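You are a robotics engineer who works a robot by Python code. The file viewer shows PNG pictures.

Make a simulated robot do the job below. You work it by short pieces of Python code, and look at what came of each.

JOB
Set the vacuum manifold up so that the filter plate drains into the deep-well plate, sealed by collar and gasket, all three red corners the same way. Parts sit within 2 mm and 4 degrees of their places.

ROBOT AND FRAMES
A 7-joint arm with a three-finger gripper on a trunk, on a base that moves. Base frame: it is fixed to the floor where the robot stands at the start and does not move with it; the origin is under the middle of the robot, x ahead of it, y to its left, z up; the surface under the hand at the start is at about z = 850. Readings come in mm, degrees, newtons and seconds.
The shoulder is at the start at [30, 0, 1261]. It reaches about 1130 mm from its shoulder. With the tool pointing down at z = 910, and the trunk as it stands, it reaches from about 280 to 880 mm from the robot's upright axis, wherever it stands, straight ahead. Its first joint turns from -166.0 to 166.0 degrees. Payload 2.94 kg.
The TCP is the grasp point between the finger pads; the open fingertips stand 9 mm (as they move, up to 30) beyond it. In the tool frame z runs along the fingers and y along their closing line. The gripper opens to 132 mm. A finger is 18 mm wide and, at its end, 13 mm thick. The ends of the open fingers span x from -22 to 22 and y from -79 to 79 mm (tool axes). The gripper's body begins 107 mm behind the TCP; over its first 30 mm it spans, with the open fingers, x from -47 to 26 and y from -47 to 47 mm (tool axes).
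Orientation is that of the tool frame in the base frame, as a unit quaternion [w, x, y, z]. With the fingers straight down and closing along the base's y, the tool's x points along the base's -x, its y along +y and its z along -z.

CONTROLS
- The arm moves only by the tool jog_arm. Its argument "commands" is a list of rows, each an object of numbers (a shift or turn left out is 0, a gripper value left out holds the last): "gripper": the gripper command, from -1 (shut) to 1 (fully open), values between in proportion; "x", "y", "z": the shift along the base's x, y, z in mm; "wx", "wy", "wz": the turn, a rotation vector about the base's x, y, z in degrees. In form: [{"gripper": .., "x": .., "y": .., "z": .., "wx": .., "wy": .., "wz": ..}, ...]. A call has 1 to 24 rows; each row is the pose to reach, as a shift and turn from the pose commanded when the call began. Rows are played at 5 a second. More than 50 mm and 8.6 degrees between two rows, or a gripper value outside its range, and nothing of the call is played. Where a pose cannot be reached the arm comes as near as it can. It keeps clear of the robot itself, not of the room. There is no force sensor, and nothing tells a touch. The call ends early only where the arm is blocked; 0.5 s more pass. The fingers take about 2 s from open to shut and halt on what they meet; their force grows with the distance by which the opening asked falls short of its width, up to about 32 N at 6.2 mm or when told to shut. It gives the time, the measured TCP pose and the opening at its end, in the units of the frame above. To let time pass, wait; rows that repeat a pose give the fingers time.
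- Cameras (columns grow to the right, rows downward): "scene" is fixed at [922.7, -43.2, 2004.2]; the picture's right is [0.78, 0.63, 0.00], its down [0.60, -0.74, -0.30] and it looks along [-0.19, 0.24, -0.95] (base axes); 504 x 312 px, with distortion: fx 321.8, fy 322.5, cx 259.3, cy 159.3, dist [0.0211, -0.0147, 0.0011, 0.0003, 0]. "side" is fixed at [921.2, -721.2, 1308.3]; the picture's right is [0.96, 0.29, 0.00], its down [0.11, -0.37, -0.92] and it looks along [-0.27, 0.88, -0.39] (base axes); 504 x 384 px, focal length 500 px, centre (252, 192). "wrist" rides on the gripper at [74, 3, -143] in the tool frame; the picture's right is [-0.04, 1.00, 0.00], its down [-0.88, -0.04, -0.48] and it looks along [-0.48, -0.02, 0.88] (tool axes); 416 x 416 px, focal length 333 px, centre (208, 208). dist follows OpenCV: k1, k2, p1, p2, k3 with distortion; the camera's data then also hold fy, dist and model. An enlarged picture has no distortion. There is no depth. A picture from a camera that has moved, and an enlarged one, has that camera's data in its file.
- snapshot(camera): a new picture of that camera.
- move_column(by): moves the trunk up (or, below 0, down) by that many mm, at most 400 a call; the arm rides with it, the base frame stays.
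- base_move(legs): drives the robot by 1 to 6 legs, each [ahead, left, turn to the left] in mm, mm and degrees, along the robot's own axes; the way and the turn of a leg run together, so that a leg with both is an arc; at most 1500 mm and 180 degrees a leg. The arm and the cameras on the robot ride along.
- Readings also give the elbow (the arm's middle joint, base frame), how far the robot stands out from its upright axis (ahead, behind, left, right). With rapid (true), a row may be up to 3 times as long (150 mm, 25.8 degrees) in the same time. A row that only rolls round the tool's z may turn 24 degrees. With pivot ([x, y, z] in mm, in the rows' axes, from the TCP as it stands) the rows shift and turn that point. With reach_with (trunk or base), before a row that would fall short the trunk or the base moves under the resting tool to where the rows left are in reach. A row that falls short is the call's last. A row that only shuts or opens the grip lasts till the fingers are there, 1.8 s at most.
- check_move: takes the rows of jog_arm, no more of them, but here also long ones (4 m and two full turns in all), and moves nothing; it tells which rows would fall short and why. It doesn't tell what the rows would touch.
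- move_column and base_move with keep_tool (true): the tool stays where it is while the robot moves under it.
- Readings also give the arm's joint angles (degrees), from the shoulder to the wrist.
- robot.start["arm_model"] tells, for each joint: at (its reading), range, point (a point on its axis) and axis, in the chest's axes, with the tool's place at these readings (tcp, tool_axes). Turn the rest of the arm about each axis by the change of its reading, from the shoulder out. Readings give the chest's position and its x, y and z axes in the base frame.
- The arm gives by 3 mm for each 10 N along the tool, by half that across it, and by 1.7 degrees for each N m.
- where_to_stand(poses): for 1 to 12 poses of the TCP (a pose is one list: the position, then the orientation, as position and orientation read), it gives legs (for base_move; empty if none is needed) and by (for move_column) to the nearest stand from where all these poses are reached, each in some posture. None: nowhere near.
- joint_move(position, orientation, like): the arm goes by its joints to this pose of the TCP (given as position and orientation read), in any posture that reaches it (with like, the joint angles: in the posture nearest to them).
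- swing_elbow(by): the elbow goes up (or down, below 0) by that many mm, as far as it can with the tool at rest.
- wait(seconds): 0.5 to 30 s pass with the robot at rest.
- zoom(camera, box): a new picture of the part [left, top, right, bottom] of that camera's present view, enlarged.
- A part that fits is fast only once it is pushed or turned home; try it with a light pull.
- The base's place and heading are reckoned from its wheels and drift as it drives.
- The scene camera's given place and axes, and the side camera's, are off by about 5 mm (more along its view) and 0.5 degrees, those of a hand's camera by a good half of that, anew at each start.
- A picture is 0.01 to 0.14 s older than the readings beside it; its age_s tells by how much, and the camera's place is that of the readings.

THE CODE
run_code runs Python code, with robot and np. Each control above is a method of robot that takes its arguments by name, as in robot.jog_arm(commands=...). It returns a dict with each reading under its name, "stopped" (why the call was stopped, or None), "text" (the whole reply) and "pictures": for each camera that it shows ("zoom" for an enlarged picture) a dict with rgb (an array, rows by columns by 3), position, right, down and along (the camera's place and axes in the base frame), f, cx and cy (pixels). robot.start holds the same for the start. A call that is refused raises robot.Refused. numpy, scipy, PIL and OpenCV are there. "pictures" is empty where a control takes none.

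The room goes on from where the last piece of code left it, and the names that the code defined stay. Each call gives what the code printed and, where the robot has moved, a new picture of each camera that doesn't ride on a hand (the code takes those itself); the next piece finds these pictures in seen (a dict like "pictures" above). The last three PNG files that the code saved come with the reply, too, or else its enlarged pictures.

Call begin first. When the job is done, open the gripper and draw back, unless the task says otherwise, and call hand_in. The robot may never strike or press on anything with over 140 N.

Request:
begin()

```text
The code runs in /workdir/runs/start0.
clock: 0.0
position: [496.0, 41.6, 1187.8]
orientation: [-0.001, 0.0, 1.0, -0.001]
grip_width: 132.0
joint angles: [-4.9, -4.3, 27.2, 104.0, 0.0, 52.9, 4.9]
elbow: [138.7, 7.5, 1674.5]
trunk travel left (down, up): [-325.0, 215.0]
robot x, y, heading: [2.0, -2.8, -0.0]
stands out: [551.0, 270.0, 276.0, 270.0]
chest position: [5.3, 1.8, 1259.3]
chest axes: [[1.0, 0.0, -0.0034], [0.0, 1.0, -0.0012], [0.0034, 0.0012, 1.0]]
at 0 s; pictures: scene, side
```

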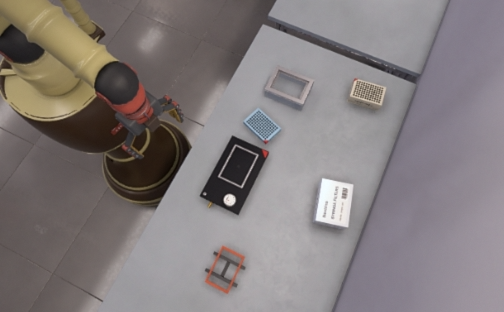

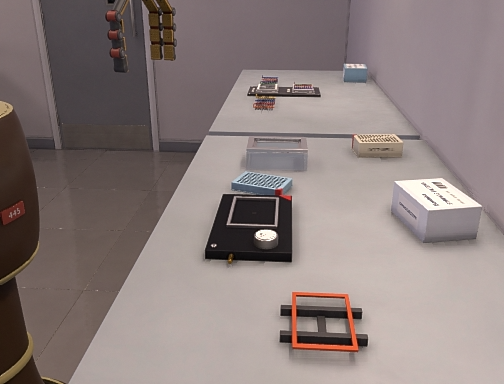

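```python
from PIL import Image
import json
print({k:v for k,v in robot.start.items() if k not in('pictures',)})
def save(p,name,scale=1):
    im=Image.fromarray(p['rgb'])
    if scale!=1: im=im.resize((int(im.width*scale),int(im.height*scale)),Image.LANCZOS)
    im.save(name)
r=robot.zoom(camera='scene',box=[190,50,400,230]); 
print(r['text']); z=r['pictures']['zoom']; print({k:(v if k!='rgb' else v.shape) for k,v in z.items()}); save(z,'a.png')
r=robot.zoom(camera='side',box=[190,120,330,270]); save(r['pictures']['zoom'],'b.png')
r=robot.snapshot(camera='wrist'); save(r['pictures']['wrist'],'c.png',2)
print({k:(v if k!='rgb' else v.shape) for k,v in r['pictures']['wrist'].items()})
```

```text
{'stopped': None, 'text': 'clock: 0.0\nposition: [496.0, 41.6, 1187.8]\norientation: [-0.001, 0.0, 1.0, -0.001]\ngrip_width: 132.0\njoint angles: [-4.9, -4.3, 27.2, 104.0, 0.0, 52.9, 4.9]\nelbow: [138.7, 7.5, 1674.5]\ntrunk travel left (down, up): [-325.0, 215.0]\nrobot x, y, heading: [2.0, -2.8, -0.0]\nstands out: [551.0, 270.0, 276.0, 270.0]\nchest position: [5.3, 1.8, 1259.3]\nchest axes: [[1.0, 0.0, -0.0034], [0.0, 1.0, -0.0012], [0.0034, 0.0012, 1.0]]', 'clock': 0.0, 'position': [496.0, 41.6, 1187.8], 'orientation': [-0.001, 0.0, 1.0, -0.001], 'grip_width': 132.0, 'joint angles': [-4.9, -4.3, 27.2, 104.0, 0.0, 52.9, 4.9], 'elbow': [138.7, 7.5, 1674.5], 'trunk travel left (down, up)': [-325.0, 215.0], 'robot x, y, heading': [2.0, -2.8, -0.0], 'stands out': [551.0, 270.0, 276.0, 270.0], 'chest position': [5.3, 1.8, 1259.3], 'chest axes': [[1.0, 0.0, -0.0034], [0.0, 1.0, -0.0012], [0.0034, 0.0012, 1.0]], 'arm_model': {'at': [-4.95, -4.26, 27.24, 103.99, 0.0, 52.89, 4.94], 'range': [[-164.0, 164.0], [-84.0, 118.0], [-26.0, 95.0], [2.0, 147.0], [-164.0, 164.0], [-115.0, 115.0],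 [-172.0, 172.0]], 'point': [[26.3, -1.3, -176.8], [25.7, -1.5, 1.2], [8.4, -3.2, 224.1], [132.8, 7.4, 414.2], [263.0, 18.7, 368.4], [487.0, 38.2, 200.3], [487.4, 38.3, 130.3]], 'axis': [[0.0034, 0.0012, -1.0], [-0.0862, 0.9963, 0.0009], [-0.0862, 0.9963, 0.0009], [-0.0862, 0.9963, 0.0009], [0.798, 0.0696, -0.5986], [-0.0863, 0.9963, 0.0009], [0.0058, 0.0014, -1.0]], 'slides': [False, False, False, False, False, False, False], 'tcp': [488.6, 38.6, -67.7], 'tool_axes': [[-1.0, -0.0001, -0.0058], [-0.0001, 1.0, 0.0014], [0.0058, 0.0014, -1.0]]}}
1.74 times; it has an f, cx and cy of its own
{'position': array([ 922.7,  -43.2, 2004.2]), 'right': array([0.7799, 0.6259, 0.    ]), 'down': array([ 0.5961, -0.7427, -0.305 ]), 'along': array([-0.1909,  0.2379, -0.9523]), 'f': 561.2, 'cx': 190.0, 'cy': 189.8, 'age_s': 0.08, 'rgb': (313, 504, 3)}
{'position': array([ 423.3,   43.9, 1330.7]), 'right': array([4.280e-02, 9.991e-01, 1.000e-04]), 'down': array([ 0.8795, -0.0376,  0.4744]), 'along': array([ 0.4739, -0.0202, -0.8803]), 'f': 332.7, 'cx': 208.0, 'cy': 208.0, 'age_s': 0.026, 'rgb': (416, 416, 3)}
at 0 s; pictures: a.png, b.png, c.png
```

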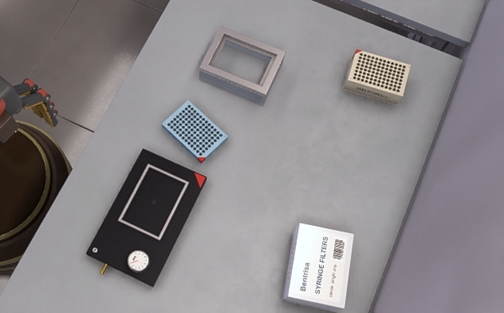

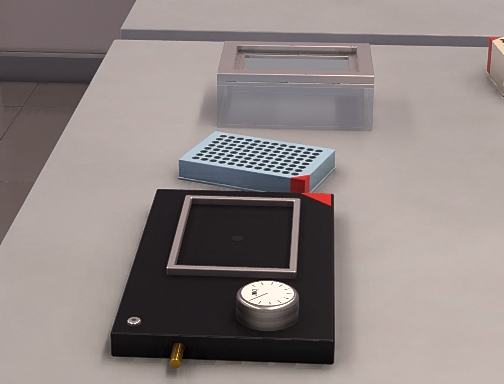

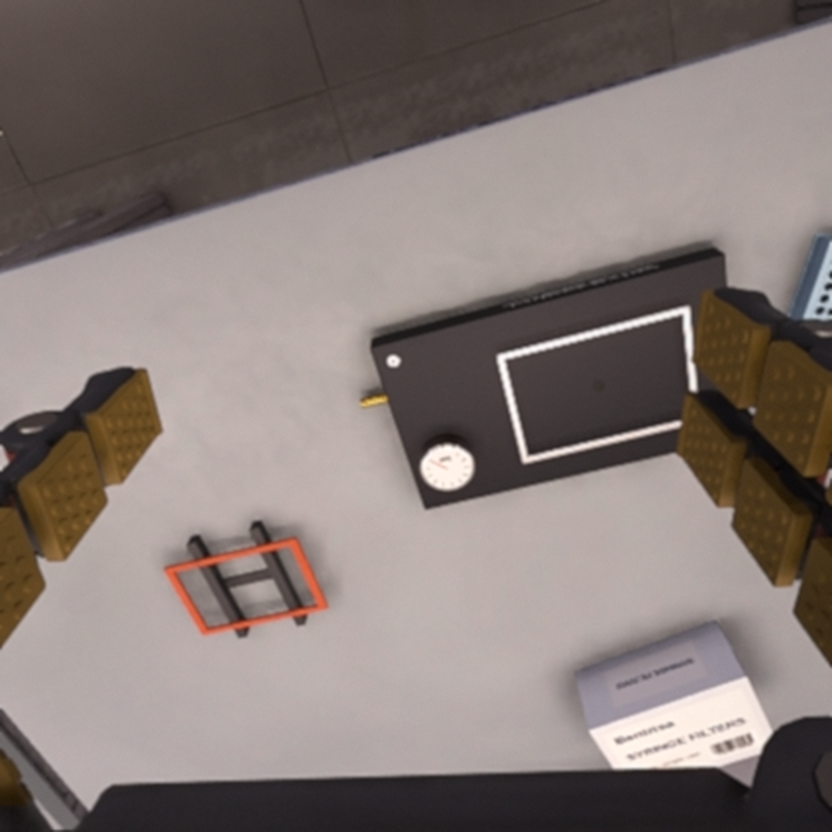

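```python
def zm(cam,box,name,scale=2):
    r=robot.zoom(camera=cam,box=box); p=r['pictures']['zoom']; save(p,name,scale); return p
a=zm('side',[235,125,319,189],'a.png')
b=zm('side',[340,115,424,179],'b.png')
c=zm('side',[270,280,380,364],'c.png')
```

```text
at 0 s; pictures: a.png, b.png, c.png
```

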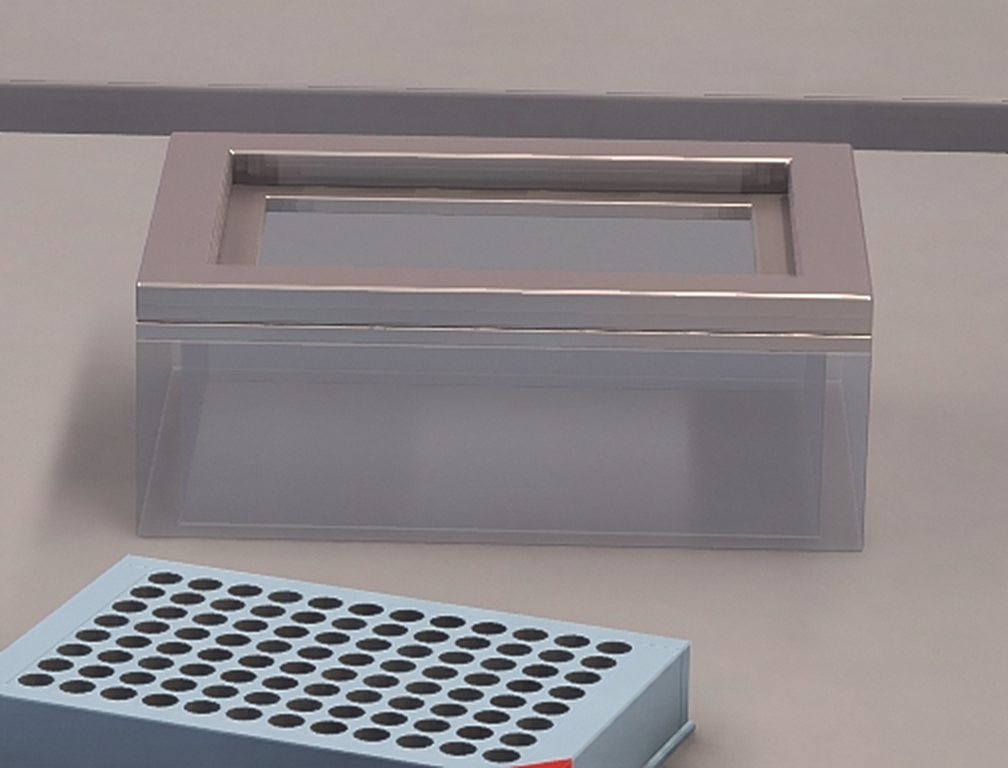

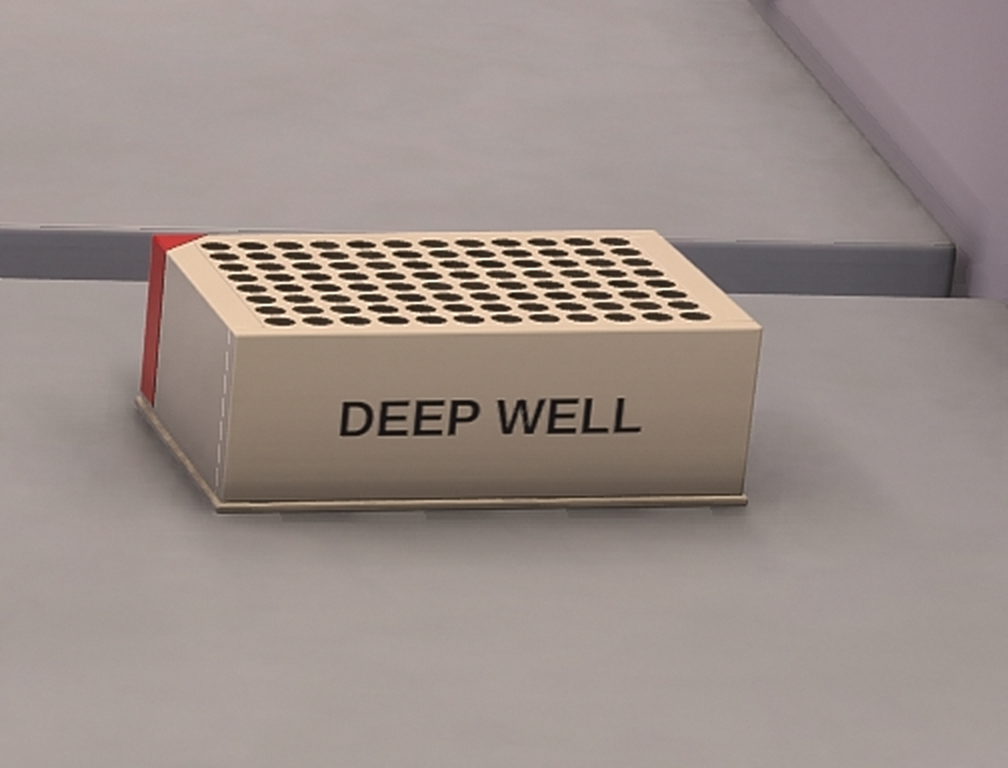

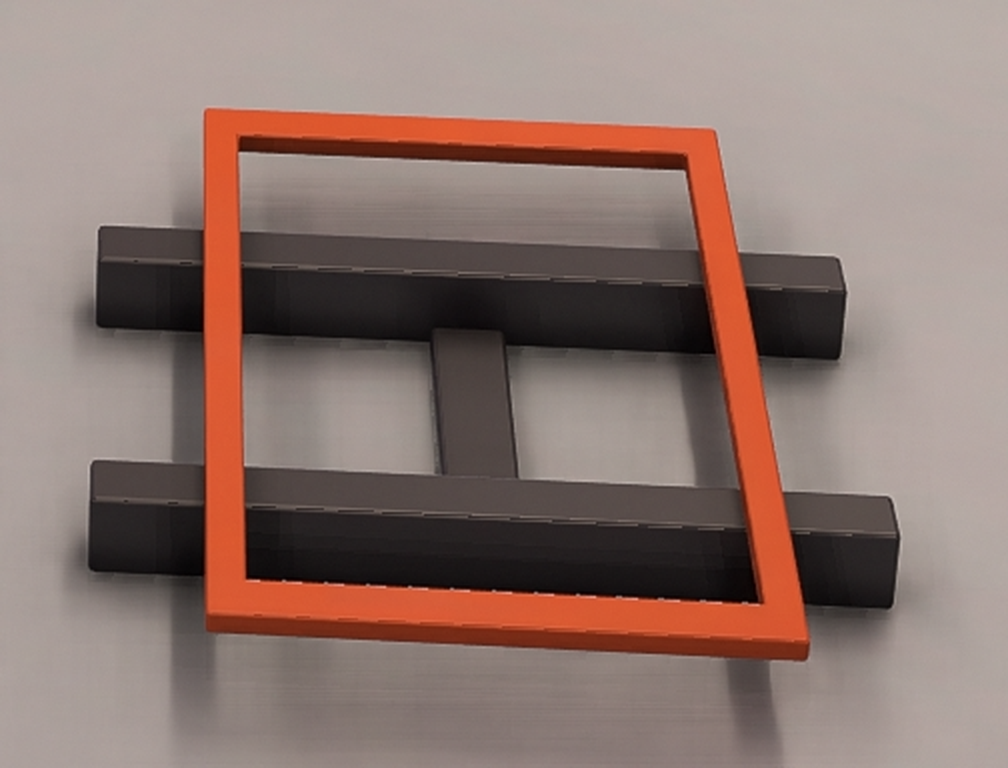

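```python
a2=zm('scene',[240,60,330,150],'a.png')
b2=zm('scene',[325,65,409,117],'b.png')
c2=zm('scene',[180,130,290,220],'c.png')
```

```text
at 0 s; pictures: a.png, b.png, c.png
```

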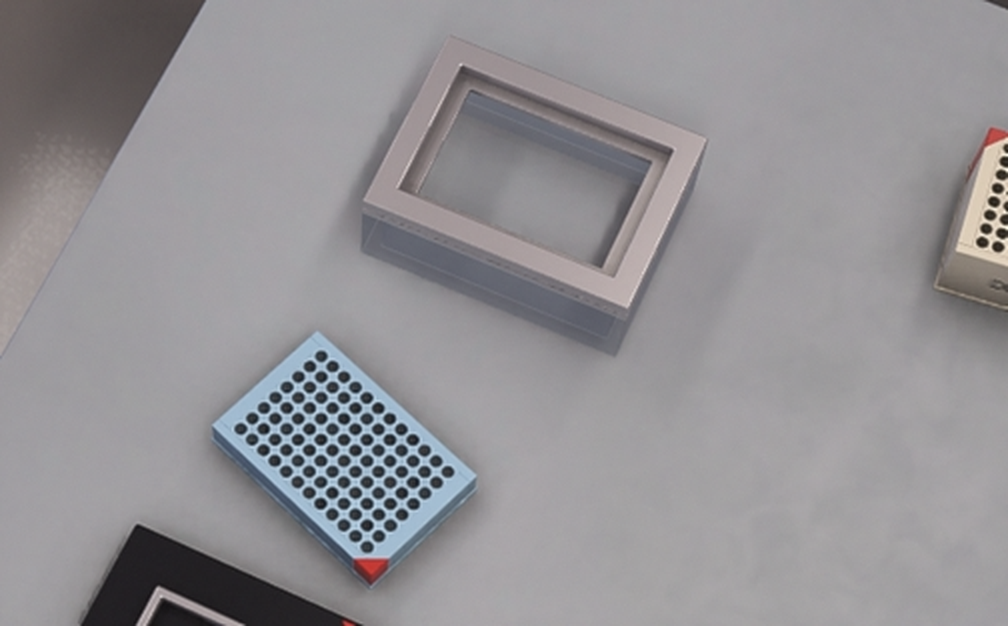

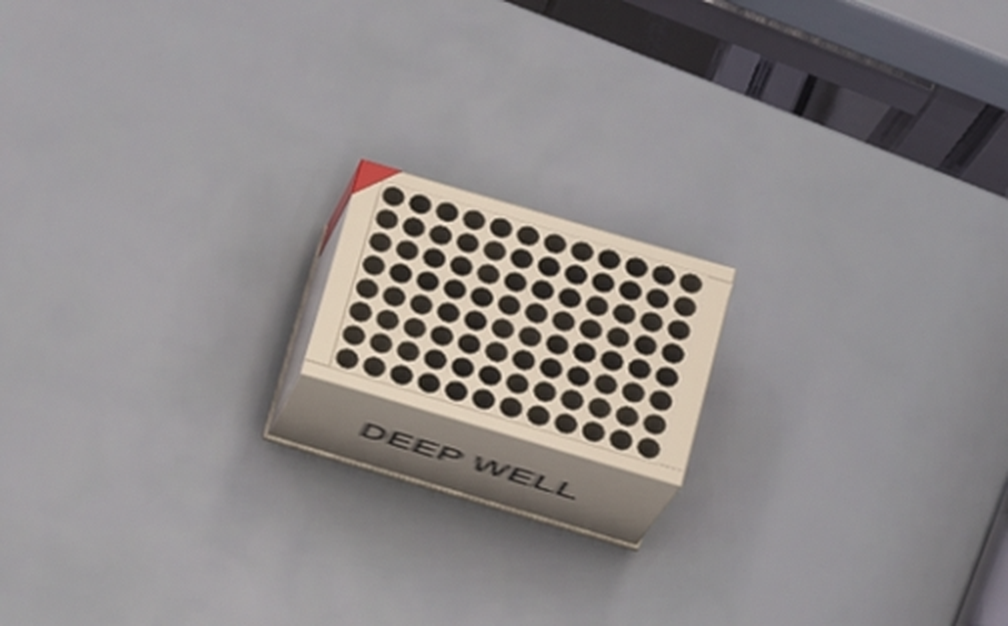

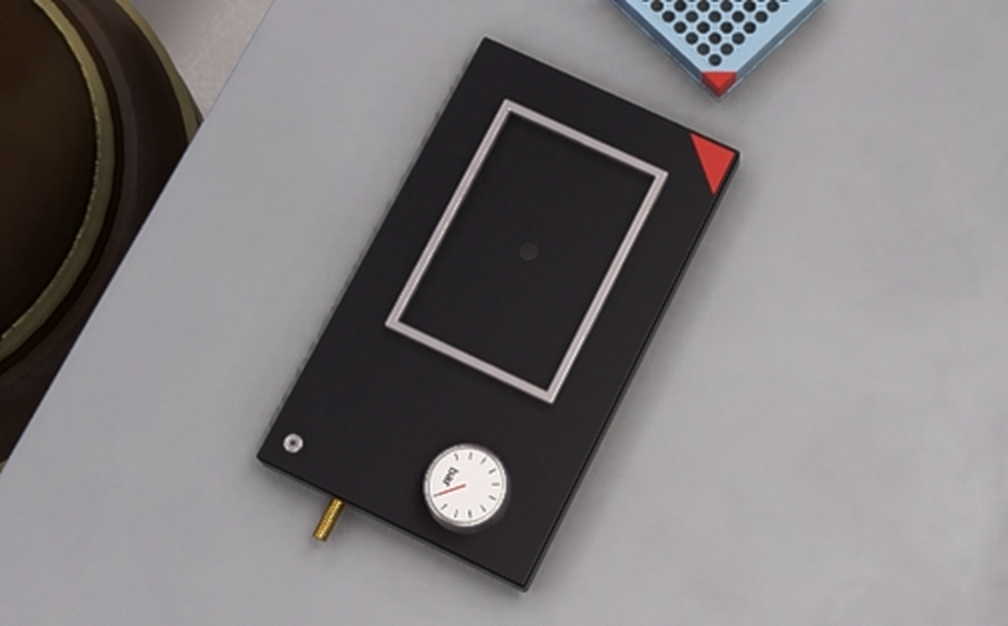

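```python
def ray(p,u,v,s=1):
    # u,v in the picture saved at scale s (pixel centres)
    u=(u+0.5)/s-0.5; v=(v+0.5)/s-0.5
    d=np.array(p['along'])+(u-p['cx'])/p['f']*np.array(p['right'])+(v-p['cy'])/p.get('fy',p['f'])*np.array(p['down'])
    return np.array(p['position'],float),d/np.linalg.norm(d)
def onz(p,u,v,z,s=1):
    o,d=ray(p,u,v,s); return o+d*(z-o[2])/d[2]
def tri(rs):
    A=np.zeros((3,3));b=np.zeros(3)
    for o,d in rs:
        M=np.eye(3)-np.outer(d,d);A+=M;b+=M@o
    x=np.linalg.solve(A,b)
    return x,[round(float(np.linalg.norm(np.cross(x-o,d))),1) for o,d in rs]
def proj(p,X,s=1):
    X=np.atleast_2d(X)-np.array(p['position'])
    zc=X@np.array(p['along'])
    u=p['cx']+p['f']*(X@np.array(p['right']))/zc; v=p['cy']+p['f']*(X@np.array(p['down']))/zc
    return np.stack([(u+0.5)*s-0.5,(v+0.5)*s-0.5],1)
np.set_printoptions(precision=1,suppress=True)
print('collar top')
for (ua,va),(ub,vb) in [((172,133),(450,36)),((851,145),(707,139)),((872,297),(627,307)),((137,284),(363,202)),((862,550),(615,354)),((137,536),(361,250))]:
    print(tri([ray(a,ua,va,2),ray(a2,ub,vb,2)]))
print('deep')
for (ua,va),(ub,vb) in [((153,237),(362,160)),((655,231),(735,269)),((762,326),(682,484)),((236,335),(302,371)),((747,504),(638,547)),((217,512),(264,437))]:
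    print(tri([ray(b,ua,va,2),ray(b2,ub,vb,2)]))
print('blue')
for (ua,va),(ub,vb) in [((128,556),(317,332)),((690,642),(476,476))]:
    print(tri([ray(a,ua,va,2),ray(a2,ub,vb,2)]))
print('base')
for u,v in [(485,38),(740,152),(526,586),(258,458),(505,99),(668,173),(552,403),(386,325)]:
    print(onz(c2,u,v,875,2))
print('gasket')
for u,v in [(205,109),(716,129),(808,642),(207,614)]:
    print(onz(c,u,v,870,2))
```

```text
collar top
(array([513.7, 579.4, 905.7]), [0.2, 0.2])
(array([667.4, 616.6, 905.8]), [1.1, 1.1])
(array([694.5, 504.6, 906. ]), [1.1, 1.1])
(array([541.5, 464.9, 906.5]), [0.2, 0.2])
(array([694.6, 505.6, 847.4]), [1.2, 1.2])
(array([540.1, 467. , 847.5]), [0.6, 0.6])
deep
(array([785.2, 733. , 890.1]), [1.1, 1.1])
(array([902.6, 775.1, 889.9]), [1.6, 1.6])
(array([930.4, 697.7, 890.8]), [1.3, 1.3])
(array([813.2, 655.9, 890.3]), [1.1, 1.1])
(array([931.8, 698.4, 846.7]), [1.4, 1.4])
(array([812.6, 654.7, 847. ]), [0.9, 0.9])
blue
(array([559.3, 402.2, 867.9]), [0.2, 0.2])
(array([682.5, 388.8, 867.7]), [0.5, 0.5])
base
[557.7 248.6 875. ]
[705.8 283.7 875. ]
[764.6  35.7 875. ]
[616.2   0.  875. ]
[588.8 228.4 875. ]
[683.3 250.5 875. ]
[714.9 116.  875. ]
[621.2  93.8 875. ]
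gasket
[790.2 -84.7 870. ]
[872.7 -65.5 870. ]
[ 900.8 -188.2  870. ]
[ 818.4 -207.4  870. ]
at 0 s; pictures: none, as the robot has not moved
```

```python
import time
from scipy.spatial.transform import Rotation as Rot
sc=robot.start['pictures']['scene']; sd=robot.start['pictures']['side']
print({k:(v if k!='rgb' else v.shape) for k,v in sc.items()})
for u,v in [(263,25),(200,135),(104,300),(415,82)]: print(onz(sc,u,v,848))
for u,v in [(206,137),(70,383)]: print(onz(sd,u,v,848))
def Rdown(yaw):
    # tool down; closing line (tool y) along direction yaw+90
    return Rot.from_euler('z',yaw,degrees=True)*Rot.from_quat([0,1,0,0])
def q_of(R):
    x,y,z,w=R.as_quat(); return [float(w),float(x),float(y),float(z)]
def R_of(q): return Rot.from_quat([q[1],q[2],q[3],q[0]])
poses=[[858,715,900]+q_of(Rdown(20)),[858,715,1050]+q_of(Rdown(20)),[845,-136,890]+q_of(Rdown(103)),[845,-136,890]+q_of(Rdown(-77)),[652,172,900]+q_of(Rdown(-77)),[652,172,1100]+q_of(Rdown(103)),[604,541,900]+q_of(Rdown(14)),[615,355,880]+q_of(Rdown(-6))]
print(robot.where_to_stand(poses=poses)['text'])
```

```text
{'position': array([ 922.7,  -43.2, 2004.2]), 'right': array([0.8, 0.6, 0. ]), 'down': array([ 0.6, -0.7, -0.3]), 'along': array([-0.2,  0.2, -1. ]), 'f': 321.8, 'cx': 259.3, 'cy': 159.3, 'fy': 322.5, 'dist': array([ 0., -0.,  0.,  0.,  0.]), 'model': 'radial', 'age_s': 0.08, 'rgb': (312, 504, 3)}
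[320.  733.5 848. ]
[450.5 178.9 848. ]
[ 595.4 -456.7  848. ]
[980. 902. 848.]
[326.  714.8 848. ]
[ 563.6 -327.5  848. ]
legs: [[300.0, 300.0, 0.0]]
by: 100.0
at 0 s; pictures: scene, side
```

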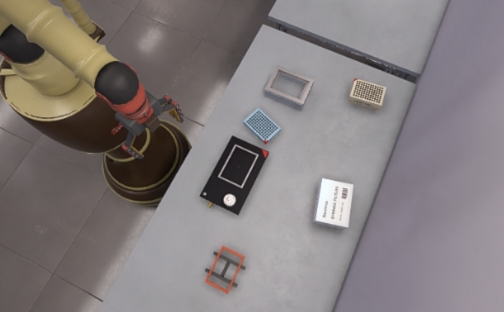

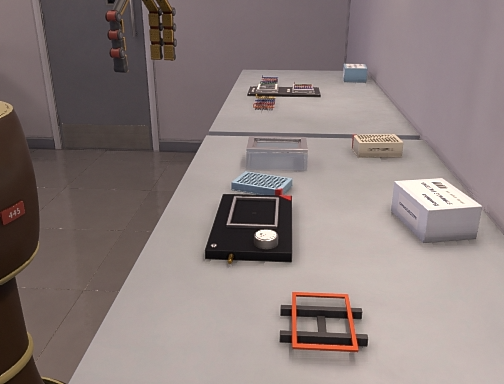

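```python
r=robot.base_move(legs=[[0,0,13],[150,250,0]]); print(r['text'])
```

```text
clock: 2.9
position: [563.0, 428.8, 1189.0]
orientation: [0.0, -0.114, 0.993, -0.001]
grip_width: 132.0
joint angles: [-4.7, -4.4, 27.2, 104.1, 0.0, 52.9, 4.7]
elbow: [219.3, 320.3, 1671.1]
trunk travel left (down, up): [-325.0, 215.0]
robot x, y, heading: [91.0, 279.0, 13.0]
stands out: [548.0, 274.0, 274.0, 270.0]
chest position: [93.3, 279.6, 1260.2]
chest axes: [[0.9738, 0.2272, -0.0025], [-0.2272, 0.9738, 0.0], [0.0025, 0.0005, 1.0]]
at 3 s; pictures: scene, side
```

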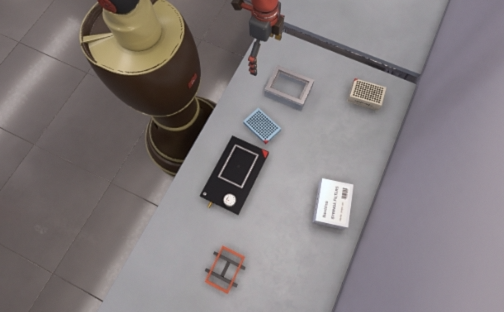

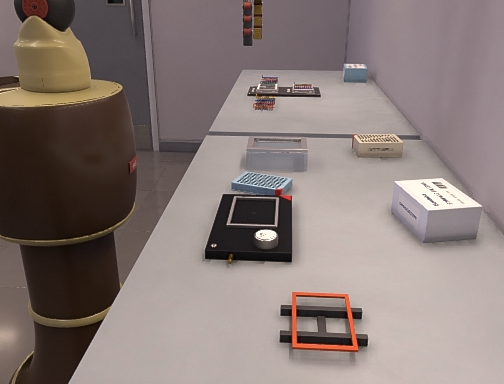

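```python
S={'r':r}
def pose(): 
    r=S['r']; return np.array(r['position'],float),R_of(r['orientation'])
def yaw_of(R):
    x=R.as_matrix()[:,0]; return np.degrees(np.arctan2(-x[1],-x[0]))
def show():
    r=S['r'];p,R=pose(); z=R.as_matrix()[:,2]
    print('pos',p,'yaw %.2f'%yaw_of(R),'tilt %.2f %.2f'%(np.degrees(z[0]),np.degrees(z[1])),'grip',r['grip_width'],'j',r['joint angles'],'stop',r['stopped'],'trunk',r['trunk travel left (down, up)'],'base',r['robot x, y, heading'])
def row(d,w,g=None):
    o=dict(x=float(d[0]),y=float(d[1]),z=float(d[2]),wx=float(w[0]),wy=float(w[1]),wz=float(w[2]))
    if g is not None:o['gripper']=float(g)
    return o
def rel(d,w=(0,0,0),step=35,ang=7,g=None,hold=0):
    d=np.array(d,float);w=np.array(w,float)
    n=max(1,int(np.ceil(max(np.linalg.norm(d)/step,np.linalg.norm(w)/ang))))
    done=0
    while done<n:
        k=min(22,n-done)
        rows=[row(d*(i+1)/n,w*(i+1)/n,g) for i in range(k)]
        done+=k
        if done==n: rows+= [rows[-1]]*min(hold,2)
        r=robot.jog_arm(commands=rows); S['r']=r
        if r['stopped']: print('STOPPED',r['stopped']); return False
    return True
def goto(p,R,step=35,ang=7,fix=1,g=None):
    if not isinstance(R,Rot): R=Rdown(R)
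    for i in range(1+fix):
        p0,R0=pose(); d=np.array(p,float)-p0; w=(R*R0.inv()).as_rotvec(degrees=True)
        if i>0 and np.linalg.norm(d)<0.35 and np.linalg.norm(w)<0.15: break
        if i>0 and np.linalg.norm(d)>6: print('far off',d); return False
        if not rel(d,w,step,ang,g): return False
    return True
def chk(p,R):
    if not isinstance(R,Rot): R=Rdown(R)
    p0,R0=pose(); d=np.array(p,float)-p0; w=(R*R0.inv()).as_rotvec(degrees=True)
    print(p,robot.check_move(commands=[row(d,w)])['text'])
def grip(g,n=1):
    r=robot.jog_arm(commands=[{'gripper':float(g)}]*n); S['r']=r; return r['grip_width']
chk([858,715,890],20);chk([858,715,1000],20);chk([845,-136,890],-77);chk([845,-136,890],103);chk([652,172,890],-77);chk([652,172,1050],-77);chk([652,172,900],103);chk([604,541,900],14)
```

```text
[858, 715, 890] every row is in reach
[858, 715, 1000] every row is in reach
[845, -136, 890] every row is in reach
[845, -136, 890] every row is in reach
[652, 172, 890] every row is in reach
[652, 172, 1050] every row is in reach
[652, 172, 900] every row is in reach
[604, 541, 900] every row is in reach
at 3 s; pictures: scene, side
```

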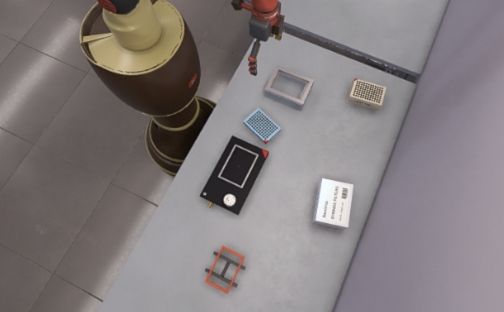

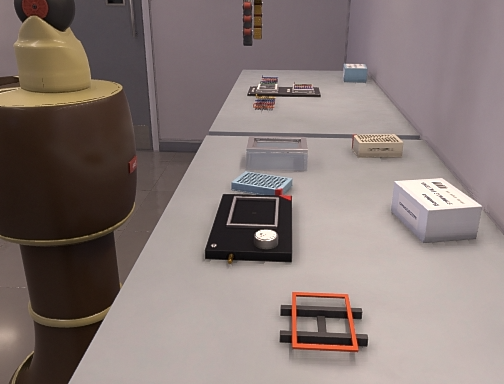

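```python
goto([600,355,1100],-6); show()
goto([600,355,960],-6); show()
def wr(box=None):
    if box is None: p=robot.snapshot(camera='wrist')['pictures']['wrist']
    else: p=robot.zoom(camera='wrist',box=[int(x) for x in box])['pictures']['zoom']
    p=dict(p); p['tcp']=pose()[0]; p['R']=pose()[1]; p['j']=S['r']['joint angles']; return p
w=wr(); save(w,'a.png',2)
w2=wr([90,90,326,326]); save(w2,'b.png',2)
with np.printoptions(precision=5): print({k:(v if k!='rgb' else v.shape) for k,v in w2.items()})
print(S['r']['text'], S['r']['orientation'])
```

```text
pos [ 600.3  356.  1100.1] yaw -6.07 tilt 0.01 0.23 grip 132.0 j [5.2, 2.4, 32.2, 102.6, 0.4, 42.6, 13.6] stop None trunk [-325.0, 215.0] base [90.8, 278.6, 13.0]
pos [600.8 355.5 959. ] yaw -6.07 tilt -0.13 -0.34 grip 132.0 j [5.0, 13.4, 40.0, 99.6, -0.6, 26.8, 14.6] stop None trunk [-325.0, 215.0] base [90.8, 278.6, 13.0]
{'position': array([ 527.4,  364.6, 1101. ]), 'right': array([ 0.1492,  0.9888, -0.0072]), 'down': array([ 0.8699, -0.1277,  0.4762]), 'along': array([ 0.47  , -0.0774, -0.8793]), 'f': 586.5, 'cx': 208.0, 'cy': 208.0, 'age_s': 0.042, 'rgb': (416, 416, 3), 'tcp': array([600.8, 355.5, 959. ]), 'R': Rotation.from_matrix(array([[-0.99438,  0.1058 , -0.00231],
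                            [ 0.10581,  0.99437, -0.00588],
                            [ 0.00168, -0.0061 , -0.99998]])), 'j': [5.0, 13.4, 40.0, 99.6, -0.6, 26.8, 14.6]}
clock: 7.9
position: [600.8, 355.5, 959.0]
orientation: [-0.001, 0.053, 0.999, -0.003]
grip_width: 132.0
joint angles: [5.0, 13.4, 40.0, 99.6, -0.6, 26.8, 14.6]
elbow: [373.0, 321.8, 1578.8]
joints allow a turn about the tool's z of: [150.0, -180.0]
trunk travel left (down, up): [-325.0, 215.0]
robot x, y, heading: [90.8, 278.6, 13.0]
stands out: [569.0, 274.0, 275.0, 270.0]
chest position: [95.2, 281.3, 1260.7]
chest axes: [[0.9739, 0.2271, -0.0043], [-0.2271, 0.9739, -0.0006], [0.0041, 0.0016, 1.0]] [-0.001, 0.053, 0.999, -0.003]
at 8 s; pictures: scene, side, a.png, b.png
```

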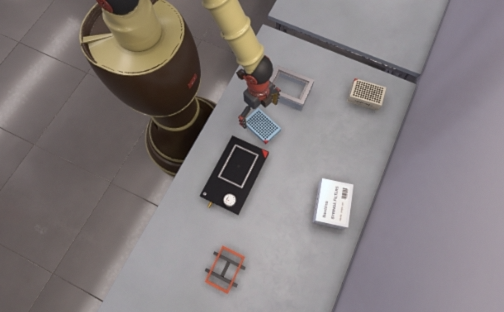

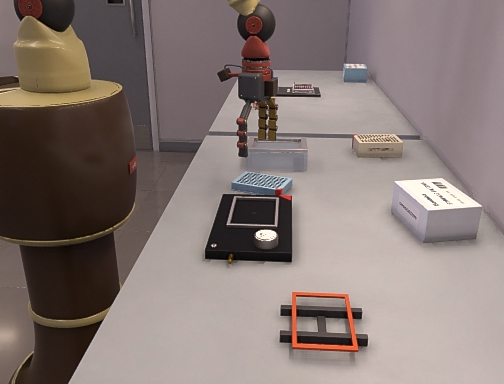

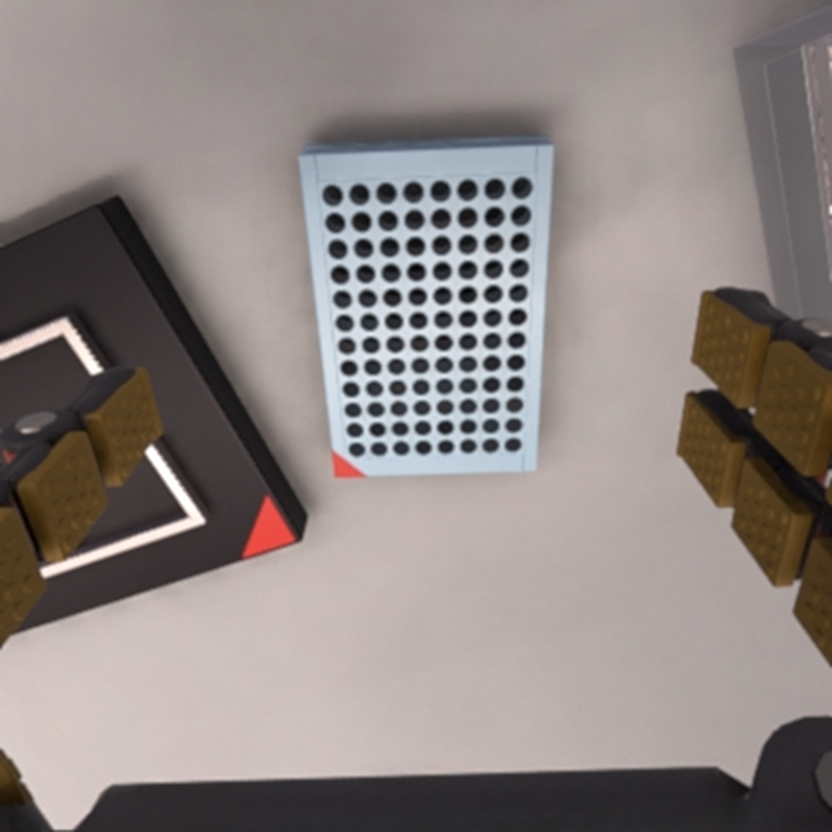

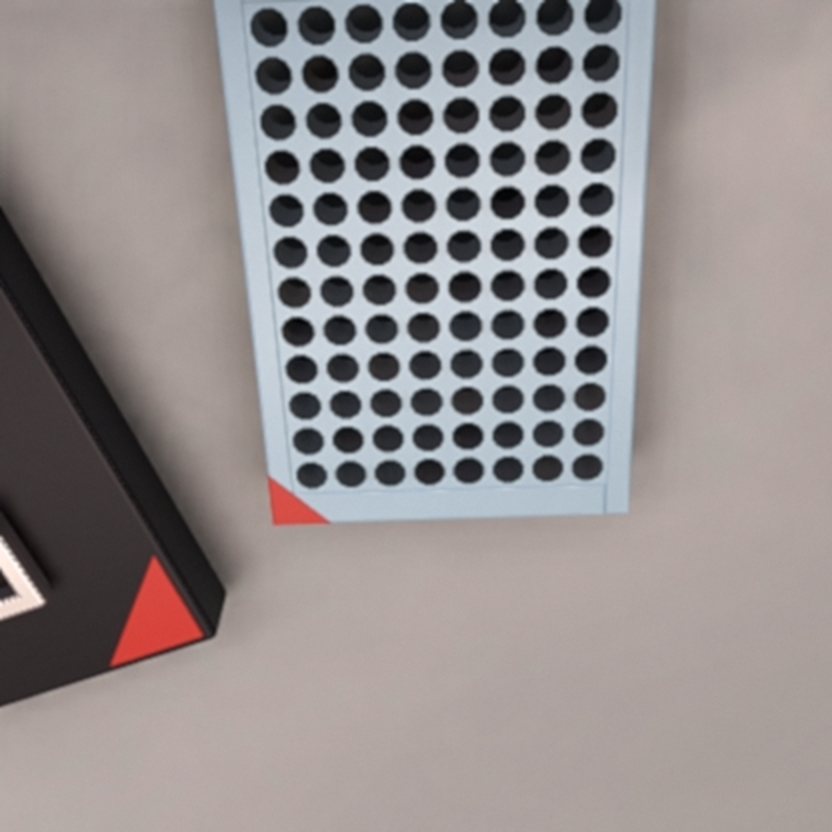

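```python
import cv2
from scipy.optimize import least_squares
from scipy import ndimage as ndi
# commanded pose tracking
CMD={'p':np.array([600.,355,960]),'R':Rdown(-6)}
LOG=[]
def mv(p,R,step=35,ang=7,g=None,hold=0):
    if not isinstance(R,Rot): R=Rdown(R)
    p=np.array(p,float)
    d=p-CMD['p']; w=(R*CMD['R'].inv()).as_rotvec(degrees=True)
    ok=rel(d,w,step,ang,g,hold)
    CMD['p']=p;CMD['R']=R
    pm,Rm=pose(); e=pm-p; ew=(Rm*R.inv()).as_rotvec(degrees=True)
    LOG.append((p,R,pm,Rm))
    print('mv',p,'yaw %.1f'%yaw_of(R),'err',np.round(e,1),['%.2f'%x for x in ew],'grip',S['r']['grip_width'])
    return ok
GRID=np.array([[(i-5.5)*9,(j-3.5)*9,0] for i in range(12) for j in range(8)])
def blobs(p,thr=0.55):
    g=p['rgb'].astype(float).mean(2)
    k=int(max(9,p['f']*9/170*1.2))|1
    bg=ndi.grey_closing(g,size=(k,k)); bg=ndi.uniform_filter(bg,k//2|1)
    m=g<bg*thr
    lab,n=ndi.label(m); out=[]
    for i,sl in enumerate(ndi.find_objects(lab)):
        mm=lab[sl]==i+1; A=mm.sum(); h,w_=mm.shape
        if A<8 or h>k or w_>k or A<0.55*h*w_: continue
        y0=max(sl[0].start-1,0);x0=max(sl[1].start-1,0);y1=sl[0].stop+1;x1=sl[1].stop+1
        reg=ndi.binary_dilation(lab[y0:y1,x0:x1]==i+1)
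        wt=np.clip((0.75-g[y0:y1,x0:x1]/bg[y0:y1,x0:x1])/0.35,0,1)*reg
        yy,xx=np.mgrid[:wt.shape[0],:wt.shape[1]]
        out.append([x0+(wt*xx).sum()/wt.sum(),y0+(wt*yy).sum()/wt.sum(),A])
    return np.array(out)
def Tz(c,yaw): return (Rot.from_euler('z',yaw,degrees=True),np.array(c,float))
def match(p,Xw,B=None):
    # Xw: predicted world points of the grid; returns idx, uv
    if B is None:B=blobs(p)
    uv=proj(p,Xw); pitch=np.linalg.norm(uv[44]-uv[43]) if len(uv)>44 else 10
    from scipy.spatial import cKDTree
    T=cKDTree(B[:,:2]); best=None
    for dx in np.arange(-1.5,1.51,0.125)*pitch:
        for dy in np.arange(-1.5,1.51,0.125)*pitch:
            d,_=T.query(uv+[dx,dy]); s=np.clip(1-d/(0.45*pitch),0,1).sum()
            if best is None or s>best[0]:best=(s,dx,dy)
    q=uv+best[1:]
    for it in range(4):
        d,j=T.query(q); ok=d<(0.35*pitch if it<2 else 0.12*pitch)
        H,_=cv2.findHomography(GRID[ok,:2],B[j[ok],:2],0)
        q=cv2.perspectiveTransform(GRID[None,:,:2],H)[0]
    d,j=T.query(q); ok=d<0.1*pitch
    return np.where(ok)[0],B[j[ok],:2],float(np.sqrt((d[ok]**2).mean()))
blueX=Rot.from_euler('z',-6,degrees=True).apply(GRID)+[616,354,870]
def boxfor(p,X,m=12):
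    uv=proj(p,X); lo=uv.min(0)-m; hi=uv.max(0)+m; c=(lo+hi)/2; h=(hi-lo).max()/2
    h=min(h,208); c=np.clip(c,h,416-h)
    return [int(np.ceil(c[0]-h)),int(np.ceil(c[1]-h)),int(c[0]+h),int(c[1]+h)]
i,uv,e=match(w,blueX); print(len(i),e)
CAL=[]
def calshot(X,store):
    w=wr(); z=wr(boxfor(w,X,18)); z['full']=w; z['cmd']=(CMD['p'].copy(),CMD['R'])
    try:
        i,uv,e=match(z,X); z['idx']=i; z['uv']=uv; print('  n',len(i),'rms %.2f'%e,'f',z['f']); store.append(z)
    except Exception as ex: print('fail',ex)
    return z
z=calshot(blueX,CAL)
for p,y in [([615,355,945],-6),([615,355,970],-45),([615,355,970],-77),([605,380,1010],-77),([615,355,970],-77),([615,355,970],20),([615,355,970],60),([615,355,970],103),([625,320,1020],103)]:
    mv(p,y); z=calshot(blueX,CAL)
save(z,'a.png',2)
```

```text
96 0.0339289269144668
  n 96 rms 0.02 f 833.8
mv [615. 355. 945.] yaw -6.0 err [-0.2 -0.5 -1.6] ['-0.34', '0.13', '-0.07'] grip 132.0
  n 96 rms 0.03 f 769.0
mv [615. 355. 970.] yaw -45.0 err [ 1.7  0.2 -0.6] ['-0.11', '0.04', '0.08'] grip 132.0
  n 96 rms 0.02 f 736.2
mv [615. 355. 970.] yaw -77.0 err [ 1.3  0.1 -0.6] ['-0.11', '0.23', '0.32'] grip 132.0
  n 96 rms 0.02 f 736.2
mv [ 605.  380. 1010.] yaw -77.0 err [-0.5 -1.6  0.4] ['-0.25', '0.05', '0.32'] grip 132.0
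  n 96 rms 0.02 f 849.2
mv [615. 355. 970.] yaw -77.0 err [ 0.4 -1.5 -1.5] ['-0.11', '0.23', '0.32'] grip 132.0
  n 96 rms 0.02 f 736.2
mv [615. 355. 970.] yaw 20.0 err [ 0.5 -1.9 -1.7] ['-0.17', '-0.38', '0.15'] grip 132.0
  n 96 rms 0.02 f 728.5
mv [615. 355. 970.] yaw 60.0 err [ 0.8 -0.9 -1.3] ['0.02', '-0.26', '0.00'] grip 132.0
  n 96 rms 0.02 f 724.7
mv [615. 355. 970.] yaw 103.0 err [ 0.2 -2.  -1.2] ['-0.09', '0.07', '0.56'] grip 132.0
  n 96 rms 0.02 f 740.2
mv [ 625.  320. 1020.] yaw 103.0 err [ 1.4 -0.1  0.5] ['0.16', '0.02', '0.24'] grip 132.0
  n 96 rms 0.02 f 881.6
at 23 s; pictures: scene, side, a.png
```

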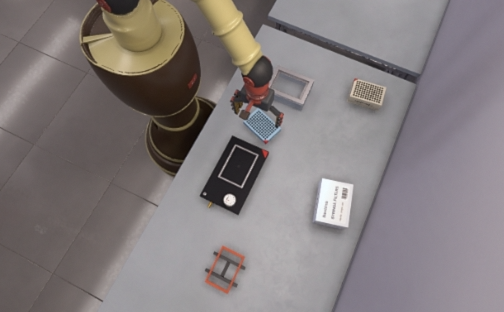

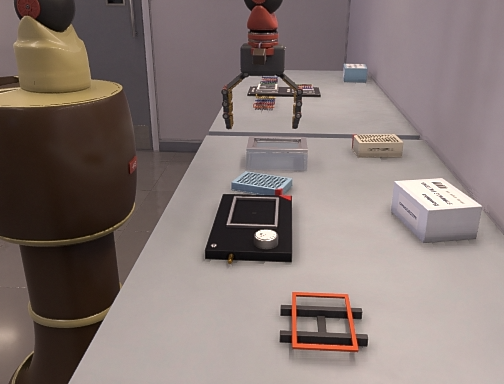

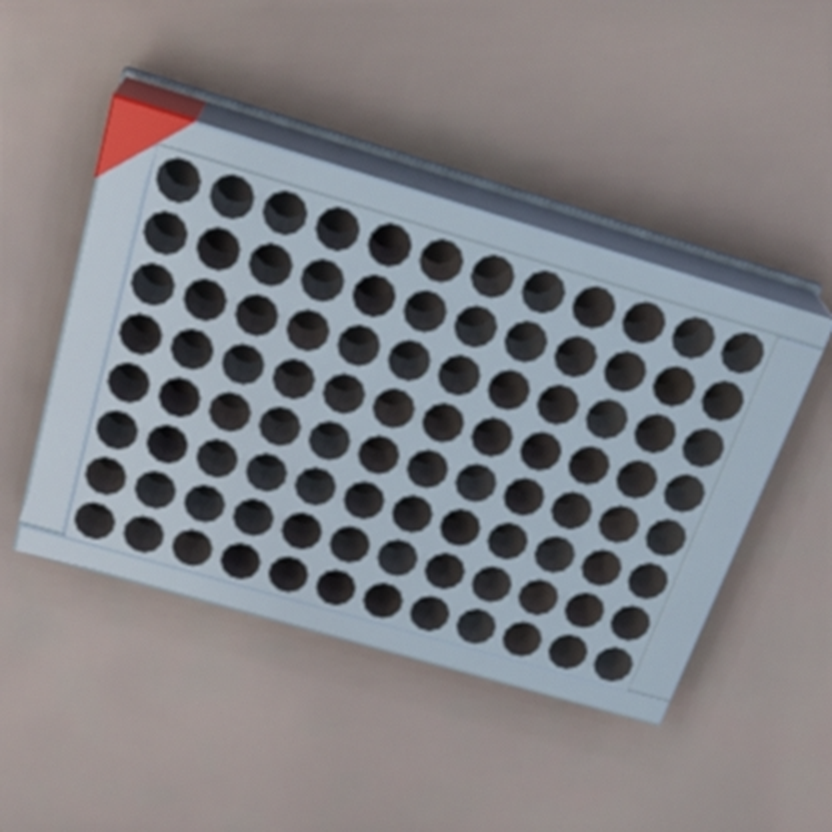

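```python
def Kof(p,off=0.5): return np.array([[p['f'],0,p['cx']-off],[0,p['f'],p['cy']-off],[0,0,1.]])
def camR(p):
    M=np.stack([p['right'],p['down'],p['along']],1).astype(float); return Rot.from_matrix(M)
def pnp(p,X,uv,off=0.5):
    ok,rv,tv=cv2.solvePnP(X.astype(float),uv.astype(float),Kof(p,off),None,flags=cv2.SOLVEPNP_IPPE)
    rv,tv=cv2.solvePnPRefineLM(X.astype(float),uv.astype(float),Kof(p,off),None,rv,tv)
    q,_=cv2.projectPoints(X.astype(float),rv,tv,Kof(p,off),None)
    return Rot.from_rotvec(rv.ravel()),tv.ravel(),float(np.sqrt(((q[:,0]-uv)**2).sum(1).mean()))
np.set_printoptions(precision=2,suppress=True)
for z in CAL:
    f=z['full']; i,uv,e=match(f,blueX)
    Hn=cv2.estimateAffinePartial2D(uv,z['uv'][np.isin(z['idx'],i)])[0]
    s=z['f']/f['f']
    # principal point mapping
    res=[(Hn@[f['cx']-o,f['cy']-o,1]-[z['cx']-o,z['cy']-o]) for o in (0,0.5)]
    Rc,tc,e=pnp(z,GRID[z['idx']],z['uv']); z['Rc']=Rc; z['tc']=tc
    Rw=camR(z)*Rc; tw=camR(z).apply(tc)+z['position']
    print(res,'%.3f'%e,tw,Rw.as_euler('xyz',degrees=True), 'cam in tool',z['R'].inv().apply(z['position']-z['tcp']),(z['R'].inv()*camR(z)).as_rotvec(degrees=True))
```

```text
[array([0.81, 0.74]), array([ 0.05, -0.02])] 0.026 [616.32 355.19 871.02] [-0.01 -0.25 -6.32] cam in tool [  74.19    0.42 -141.88] [-21.95 -23.03  90.39]
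[array([0.64, 0.67]), array([-0.02,  0.01])] 0.029 [616.26 356.78 871.12] [ 0.2  -0.2  -6.14] cam in tool [  73.41    1.6  -143.49] [-22.06 -22.75  90.3 ]
[array([0.64, 0.6 ]), array([ 0.04, -0.  ])] 0.023 [617.58 356.53 871.8 ] [-0.21 -0.29 -6.21] cam in tool [  73.14    2.38 -143.06] [-21.84 -23.04  90.31]
[array([0.58, 0.68]), array([-0.02,  0.08])] 0.026 [618.58 355.2  870.69] [-0.32 -0.27 -6.3 ] cam in tool [  71.82    2.34 -141.88] [-22.11 -22.86  90.51]
[array([0.78, 0.86]), array([-0.  ,  0.09])] 0.021 [617.75 355.61 872.12] [-0.23 -0.18 -6.21] cam in tool [  73.17    2.91 -142.8 ] [-21.92 -22.89  90.38]
[array([0.59, 0.68]), array([-0.01,  0.07])] 0.026 [617.49 356.19 870.05] [-0.11 -0.26 -6.13] cam in tool [  73.63    3.39 -142.18] [-22.02 -22.66  90.39]
[array([0.56, 0.58]), array([-0.04, -0.01])] 0.022 [616.37 355.96 870.63] [ 0.15 -0.1  -6.28] cam in tool [  71.5     3.   -142.89] [-21.77 -22.68  90.61]
[array([0.59, 0.58]), array([-0.  , -0.01])] 0.025 [616.44 355.63 871.72] [ 0.29 -0.09 -6.22] cam in tool [  74.4     2.95 -144.  ] [-21.83 -23.02  90.32]
[array([0.61, 0.71]), array([-0.01,  0.09])] 0.025 [616.26 354.6  871.49] [ 0.22  0.23 -6.2 ] cam in tool [  73.64    2.3  -143.31] [-21.94 -22.76  90.44]
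[array([0.84, 0.87]), array([0.01, 0.05])] 0.023 [615.54 354.36 871.27] [ 0.24  0.18 -6.24] cam in tool [  75.15    4.16 -141.61] [-21.91 -22.86  90.32]
at 23 s; pictures: none, as the robot has not moved
```

```python
def ray(p,u,v,s=1):
    u=(u+0.5)/s; v=(v+0.5)/s
    d=np.array(p['along'])+(u-p['cx'])/p['f']*np.array(p['right'])+(v-p['cy'])/p.get('fy',p['f'])*np.array(p['down'])
    return np.array(p['position'],float),d/np.linalg.norm(d)
def proj(p,X,s=1):
    X=np.atleast_2d(X)-np.array(p['position'])
    zc=X@np.array(p['along'])
    u=p['cx']+p['f']*(X@np.array(p['right']))/zc; v=p['cy']+p['f']*(X@np.array(p['down']))/zc
    return np.stack([u*s-0.5,v*s-0.5],1)
R0=Rot.from_rotvec(np.mean([(z['R'].inv()*camR(z)).as_rotvec() for z in CAL],0)); t0=np.array([74,3,-143.])
def toolpose(z,kind):
    if kind=='cmd': return z['cmd']
    if kind=='tcp': return z['tcp'],z['R']
    if kind=='cam':
        R=camR(z)*R0.inv(); return np.array(z['position'])-R.apply(t0),R
def fit(kind,data):
    def res(x):
        Rh=R0*Rot.from_rotvec(x[:3],degrees=True); th=t0+x[3:6]
        out=[]
        for z in data:
            p,R=toolpose(z,kind)
            Rw=R*Rh*z['Rc']; tw=p+R.apply(th+Rh.apply(z['tc']))
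            out.append(np.r_[tw-x[6:9],3*(Rw*Rot.from_euler('z',-x[9],degrees=True)).as_rotvec(degrees=True)])
        return np.r_[np.concatenate(out),x[3:6]/5]
    s=least_squares(res,[0,0,0,0,0,0,616,355,871,-6.]); print(kind,s.x); rr=s.fun[:-3].reshape(-1,6)/[1,1,1,3,3,3]; print(rr,'\nstd',rr.std(0)); return s.x
for k in ('cmd','tcp','cam'): fit(k,CAL)
```

```text
cmd [  0.17  -0.67   0.64  -1.71   1.26  -0.   616.31 357.07 872.07  -7.29]
[[ 0.3  -0.13  0.63  0.15 -0.07  0.2 ]
 [ 0.65  0.45 -0.08  0.14 -0.12  0.21]
 [-0.22 -0.18 -0.03 -0.03 -0.08  0.08]
 [ 0.19 -0.3  -0.01 -0.05  0.01 -0.12]
 [ 0.58  0.41 -0.6   0.14  0.08 -0.13]
 [-0.75 -0.47  0.17 -0.02 -0.02 -0.1 ]
 [-1.32 -0.12  0.43  0.01  0.1   0.16]
 [-0.28  0.27 -0.34  0.03  0.16  0.16]
 [ 0.35  0.53  0.19  0.29 -0.25 -0.33]
 [ 0.49 -0.46 -0.34 -0.02 -0.15 -0.13]] 
std [0.61 0.36 0.35 0.1  0.12 0.18]
tcp [  0.28   0.02  -0.26  -2.08  -0.99   0.01 616.83 356.11 871.06  -5.99]
[[ 0.34  1.03  0.43  0.01  0.15 -0.06]
 [-0.26  0.38 -0.84 -0.    0.11 -0.05]
 [ 0.8   0.79  0.23  0.07 -0.09 -0.02]
 [ 0.47  0.61  0.25 -0.01  0.08  0.02]
 [ 0.06 -0.44  0.72  0.03 -0.02  0.01]
 [-1.36 -1.19 -0.47  0.02  0.06  0.04]
 [-0.73 -1.39 -0.41 -0.02 -0.11  0.12]
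 [ 0.43  0.34 -0.78  0.04  0.12 -0.02]
 [-0.12 -0.62 -0.17  0.06 -0.01  0.04]
 [ 0.37  0.49  1.05  0.    0.02 -0.08]] 
std [0.61 0.81 0.6  0.03 0.08 0.06]
cam [  0.27  -0.08  -0.09  -1.56  -0.62  -0.19 616.99 355.14 871.    -6.19]
[[-0.32 -0.97 -0.21 -0.11  0.03 -0.09]
 [-0.3   0.62 -0.04  0.1   0.06  0.08]
 [ 0.17  0.39  0.65 -0.13 -0.    0.01]
 [ 0.7  -0.58 -0.45 -0.11 -0.07 -0.07]
 [-0.24  0.02  0.84 -0.01  0.01  0.02]
 [-0.39  0.42 -1.1   0.1  -0.08  0.1 ]
 [ 0.12  0.01 -0.53 -0.05  0.1  -0.06]
 [ 0.54  0.35  0.56 -0.01 -0.08  0.  ]
 [ 0.16  0.1   0.33  0.01  0.04  0.02]
 [-0.44 -0.36 -0.06  0.02 -0.02 -0.01]] 
std [0.38 0.47 0.57 0.08 0.06 0.06]
at 23 s; pictures: none, as the robot has not moved
```

```python
RH=R0*Rot.from_rotvec([0.275,-0.03,-0.17],degrees=True); TH=t0+[-1.8,-0.8,-0.1]
BLUE=(np.array([616.9,355.6,871.0]),-6.1)
blueX=Rot.from_euler('z',BLUE[1],degrees=True).apply(GRID)+BLUE[0]
def setcam(p,pos,R):
    M=R.as_matrix(); p['position']=np.array(pos,float); p['right']=M[:,0];p['down']=M[:,1];p['along']=M[:,2]
def hires(k=4):
    w=wr(); n=416//k; im=np.zeros((416*k,416*k,3),np.uint8)
    for i in range(k):
        for j in range(k):
            z=robot.zoom(camera='wrist',box=[j*n,i*n,(j+1)*n,(i+1)*n])['pictures']['zoom']
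            im[i*416:(i+1)*416,j*416:(j+1)*416]=z['rgb']
            if i==0 and j==0: f=z['f'];cx=z['cx'];cy=z['cy']
    # best tool pose from both readings
    p1,R1=toolpose(w,'tcp'); p2,R2=toolpose(w,'cam')
    Rm=Rot.concatenate([R1,R2]).mean()
    c=(p1+Rm.apply(t0)+np.array(w['position']))/2
    pm=c-Rm.apply(t0)
    h=dict(rgb=im,f=f,cx=cx,cy=cy,tcp=pm,R=Rm,cmd=(CMD['p'].copy(),CMD['R']),grip=S['r']['grip_width'])
    setcam(h,pm+Rm.apply(TH),Rm*RH); h['prior']=(h['position'].copy(),camR(h))
    return h
def refcam(h,ref):
    c,y=ref; X=Rot.from_euler('z',y,degrees=True).apply(GRID)+c
    i,uv,e=match(h,X); Rc,tc,e=pnp(h,GRID[i],uv)
    Rw=Rot.from_euler('z',y,degrees=True)*Rc.inv(); pos=c-Rw.apply(tc)
    print('  ref n',len(i),'rms %.2f'%e,'dpos',pos-h['prior'][0],'drot',(Rw*h['prior'][1].inv()).as_rotvec(degrees=True))
    h['gi']=i;h['guv']=uv
    setcam(h,pos,Rw)
HB=[]
t=time.time()
mv([645,200,990],103); h=hires(); print(time.time()-t,h['f'],h['cx'],h['cy']); save(h,'a.png',0.75); HB.append(h); refcam(h,BLUE)
mv([640,260,1000],-77); h=hires(); save(h,'b.png',0.75); HB.append(h); refcam(h,BLUE)
mv([660,240,1020],13); h=hires(); save(h,'c.png',0.75); HB.append(h); refcam(h,BLUE)
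```

```text
mv [645. 200. 990.] yaw 103.0 err [ 0.6 -1.6  0. ] ['0.16', '0.02', '0.24'] grip 132.0
10.880452632904053 1330.9 832.0 832.0
  ref n 96 rms 0.04 dpos [ 1.23 -0.55 -0.64] drot [ 0.02 -0.04  0.03]
mv [ 640.  260. 1000.] yaw -77.0 err [  3.9 -40.8  -6.8] ['-0.26', '-0.32', '-117.36'] grip 132.0
  ref n 66 rms 0.06 dpos [1.55 0.47 0.08] drot [ 0.06 -0.02 -0.04]
mv [ 660.  240. 1020.] yaw 13.0 err [-14.9 -18.4 -26.7] ['0.12', '0.33', '153.10'] grip 132.0
  ref n 66 rms 0.05 dpos [ 0.44 -0.85 -0.2 ] drot [ 0.05 -0.09  0.03]
at 28 s; pictures: scene, side, a.png, b.png, c.png
```

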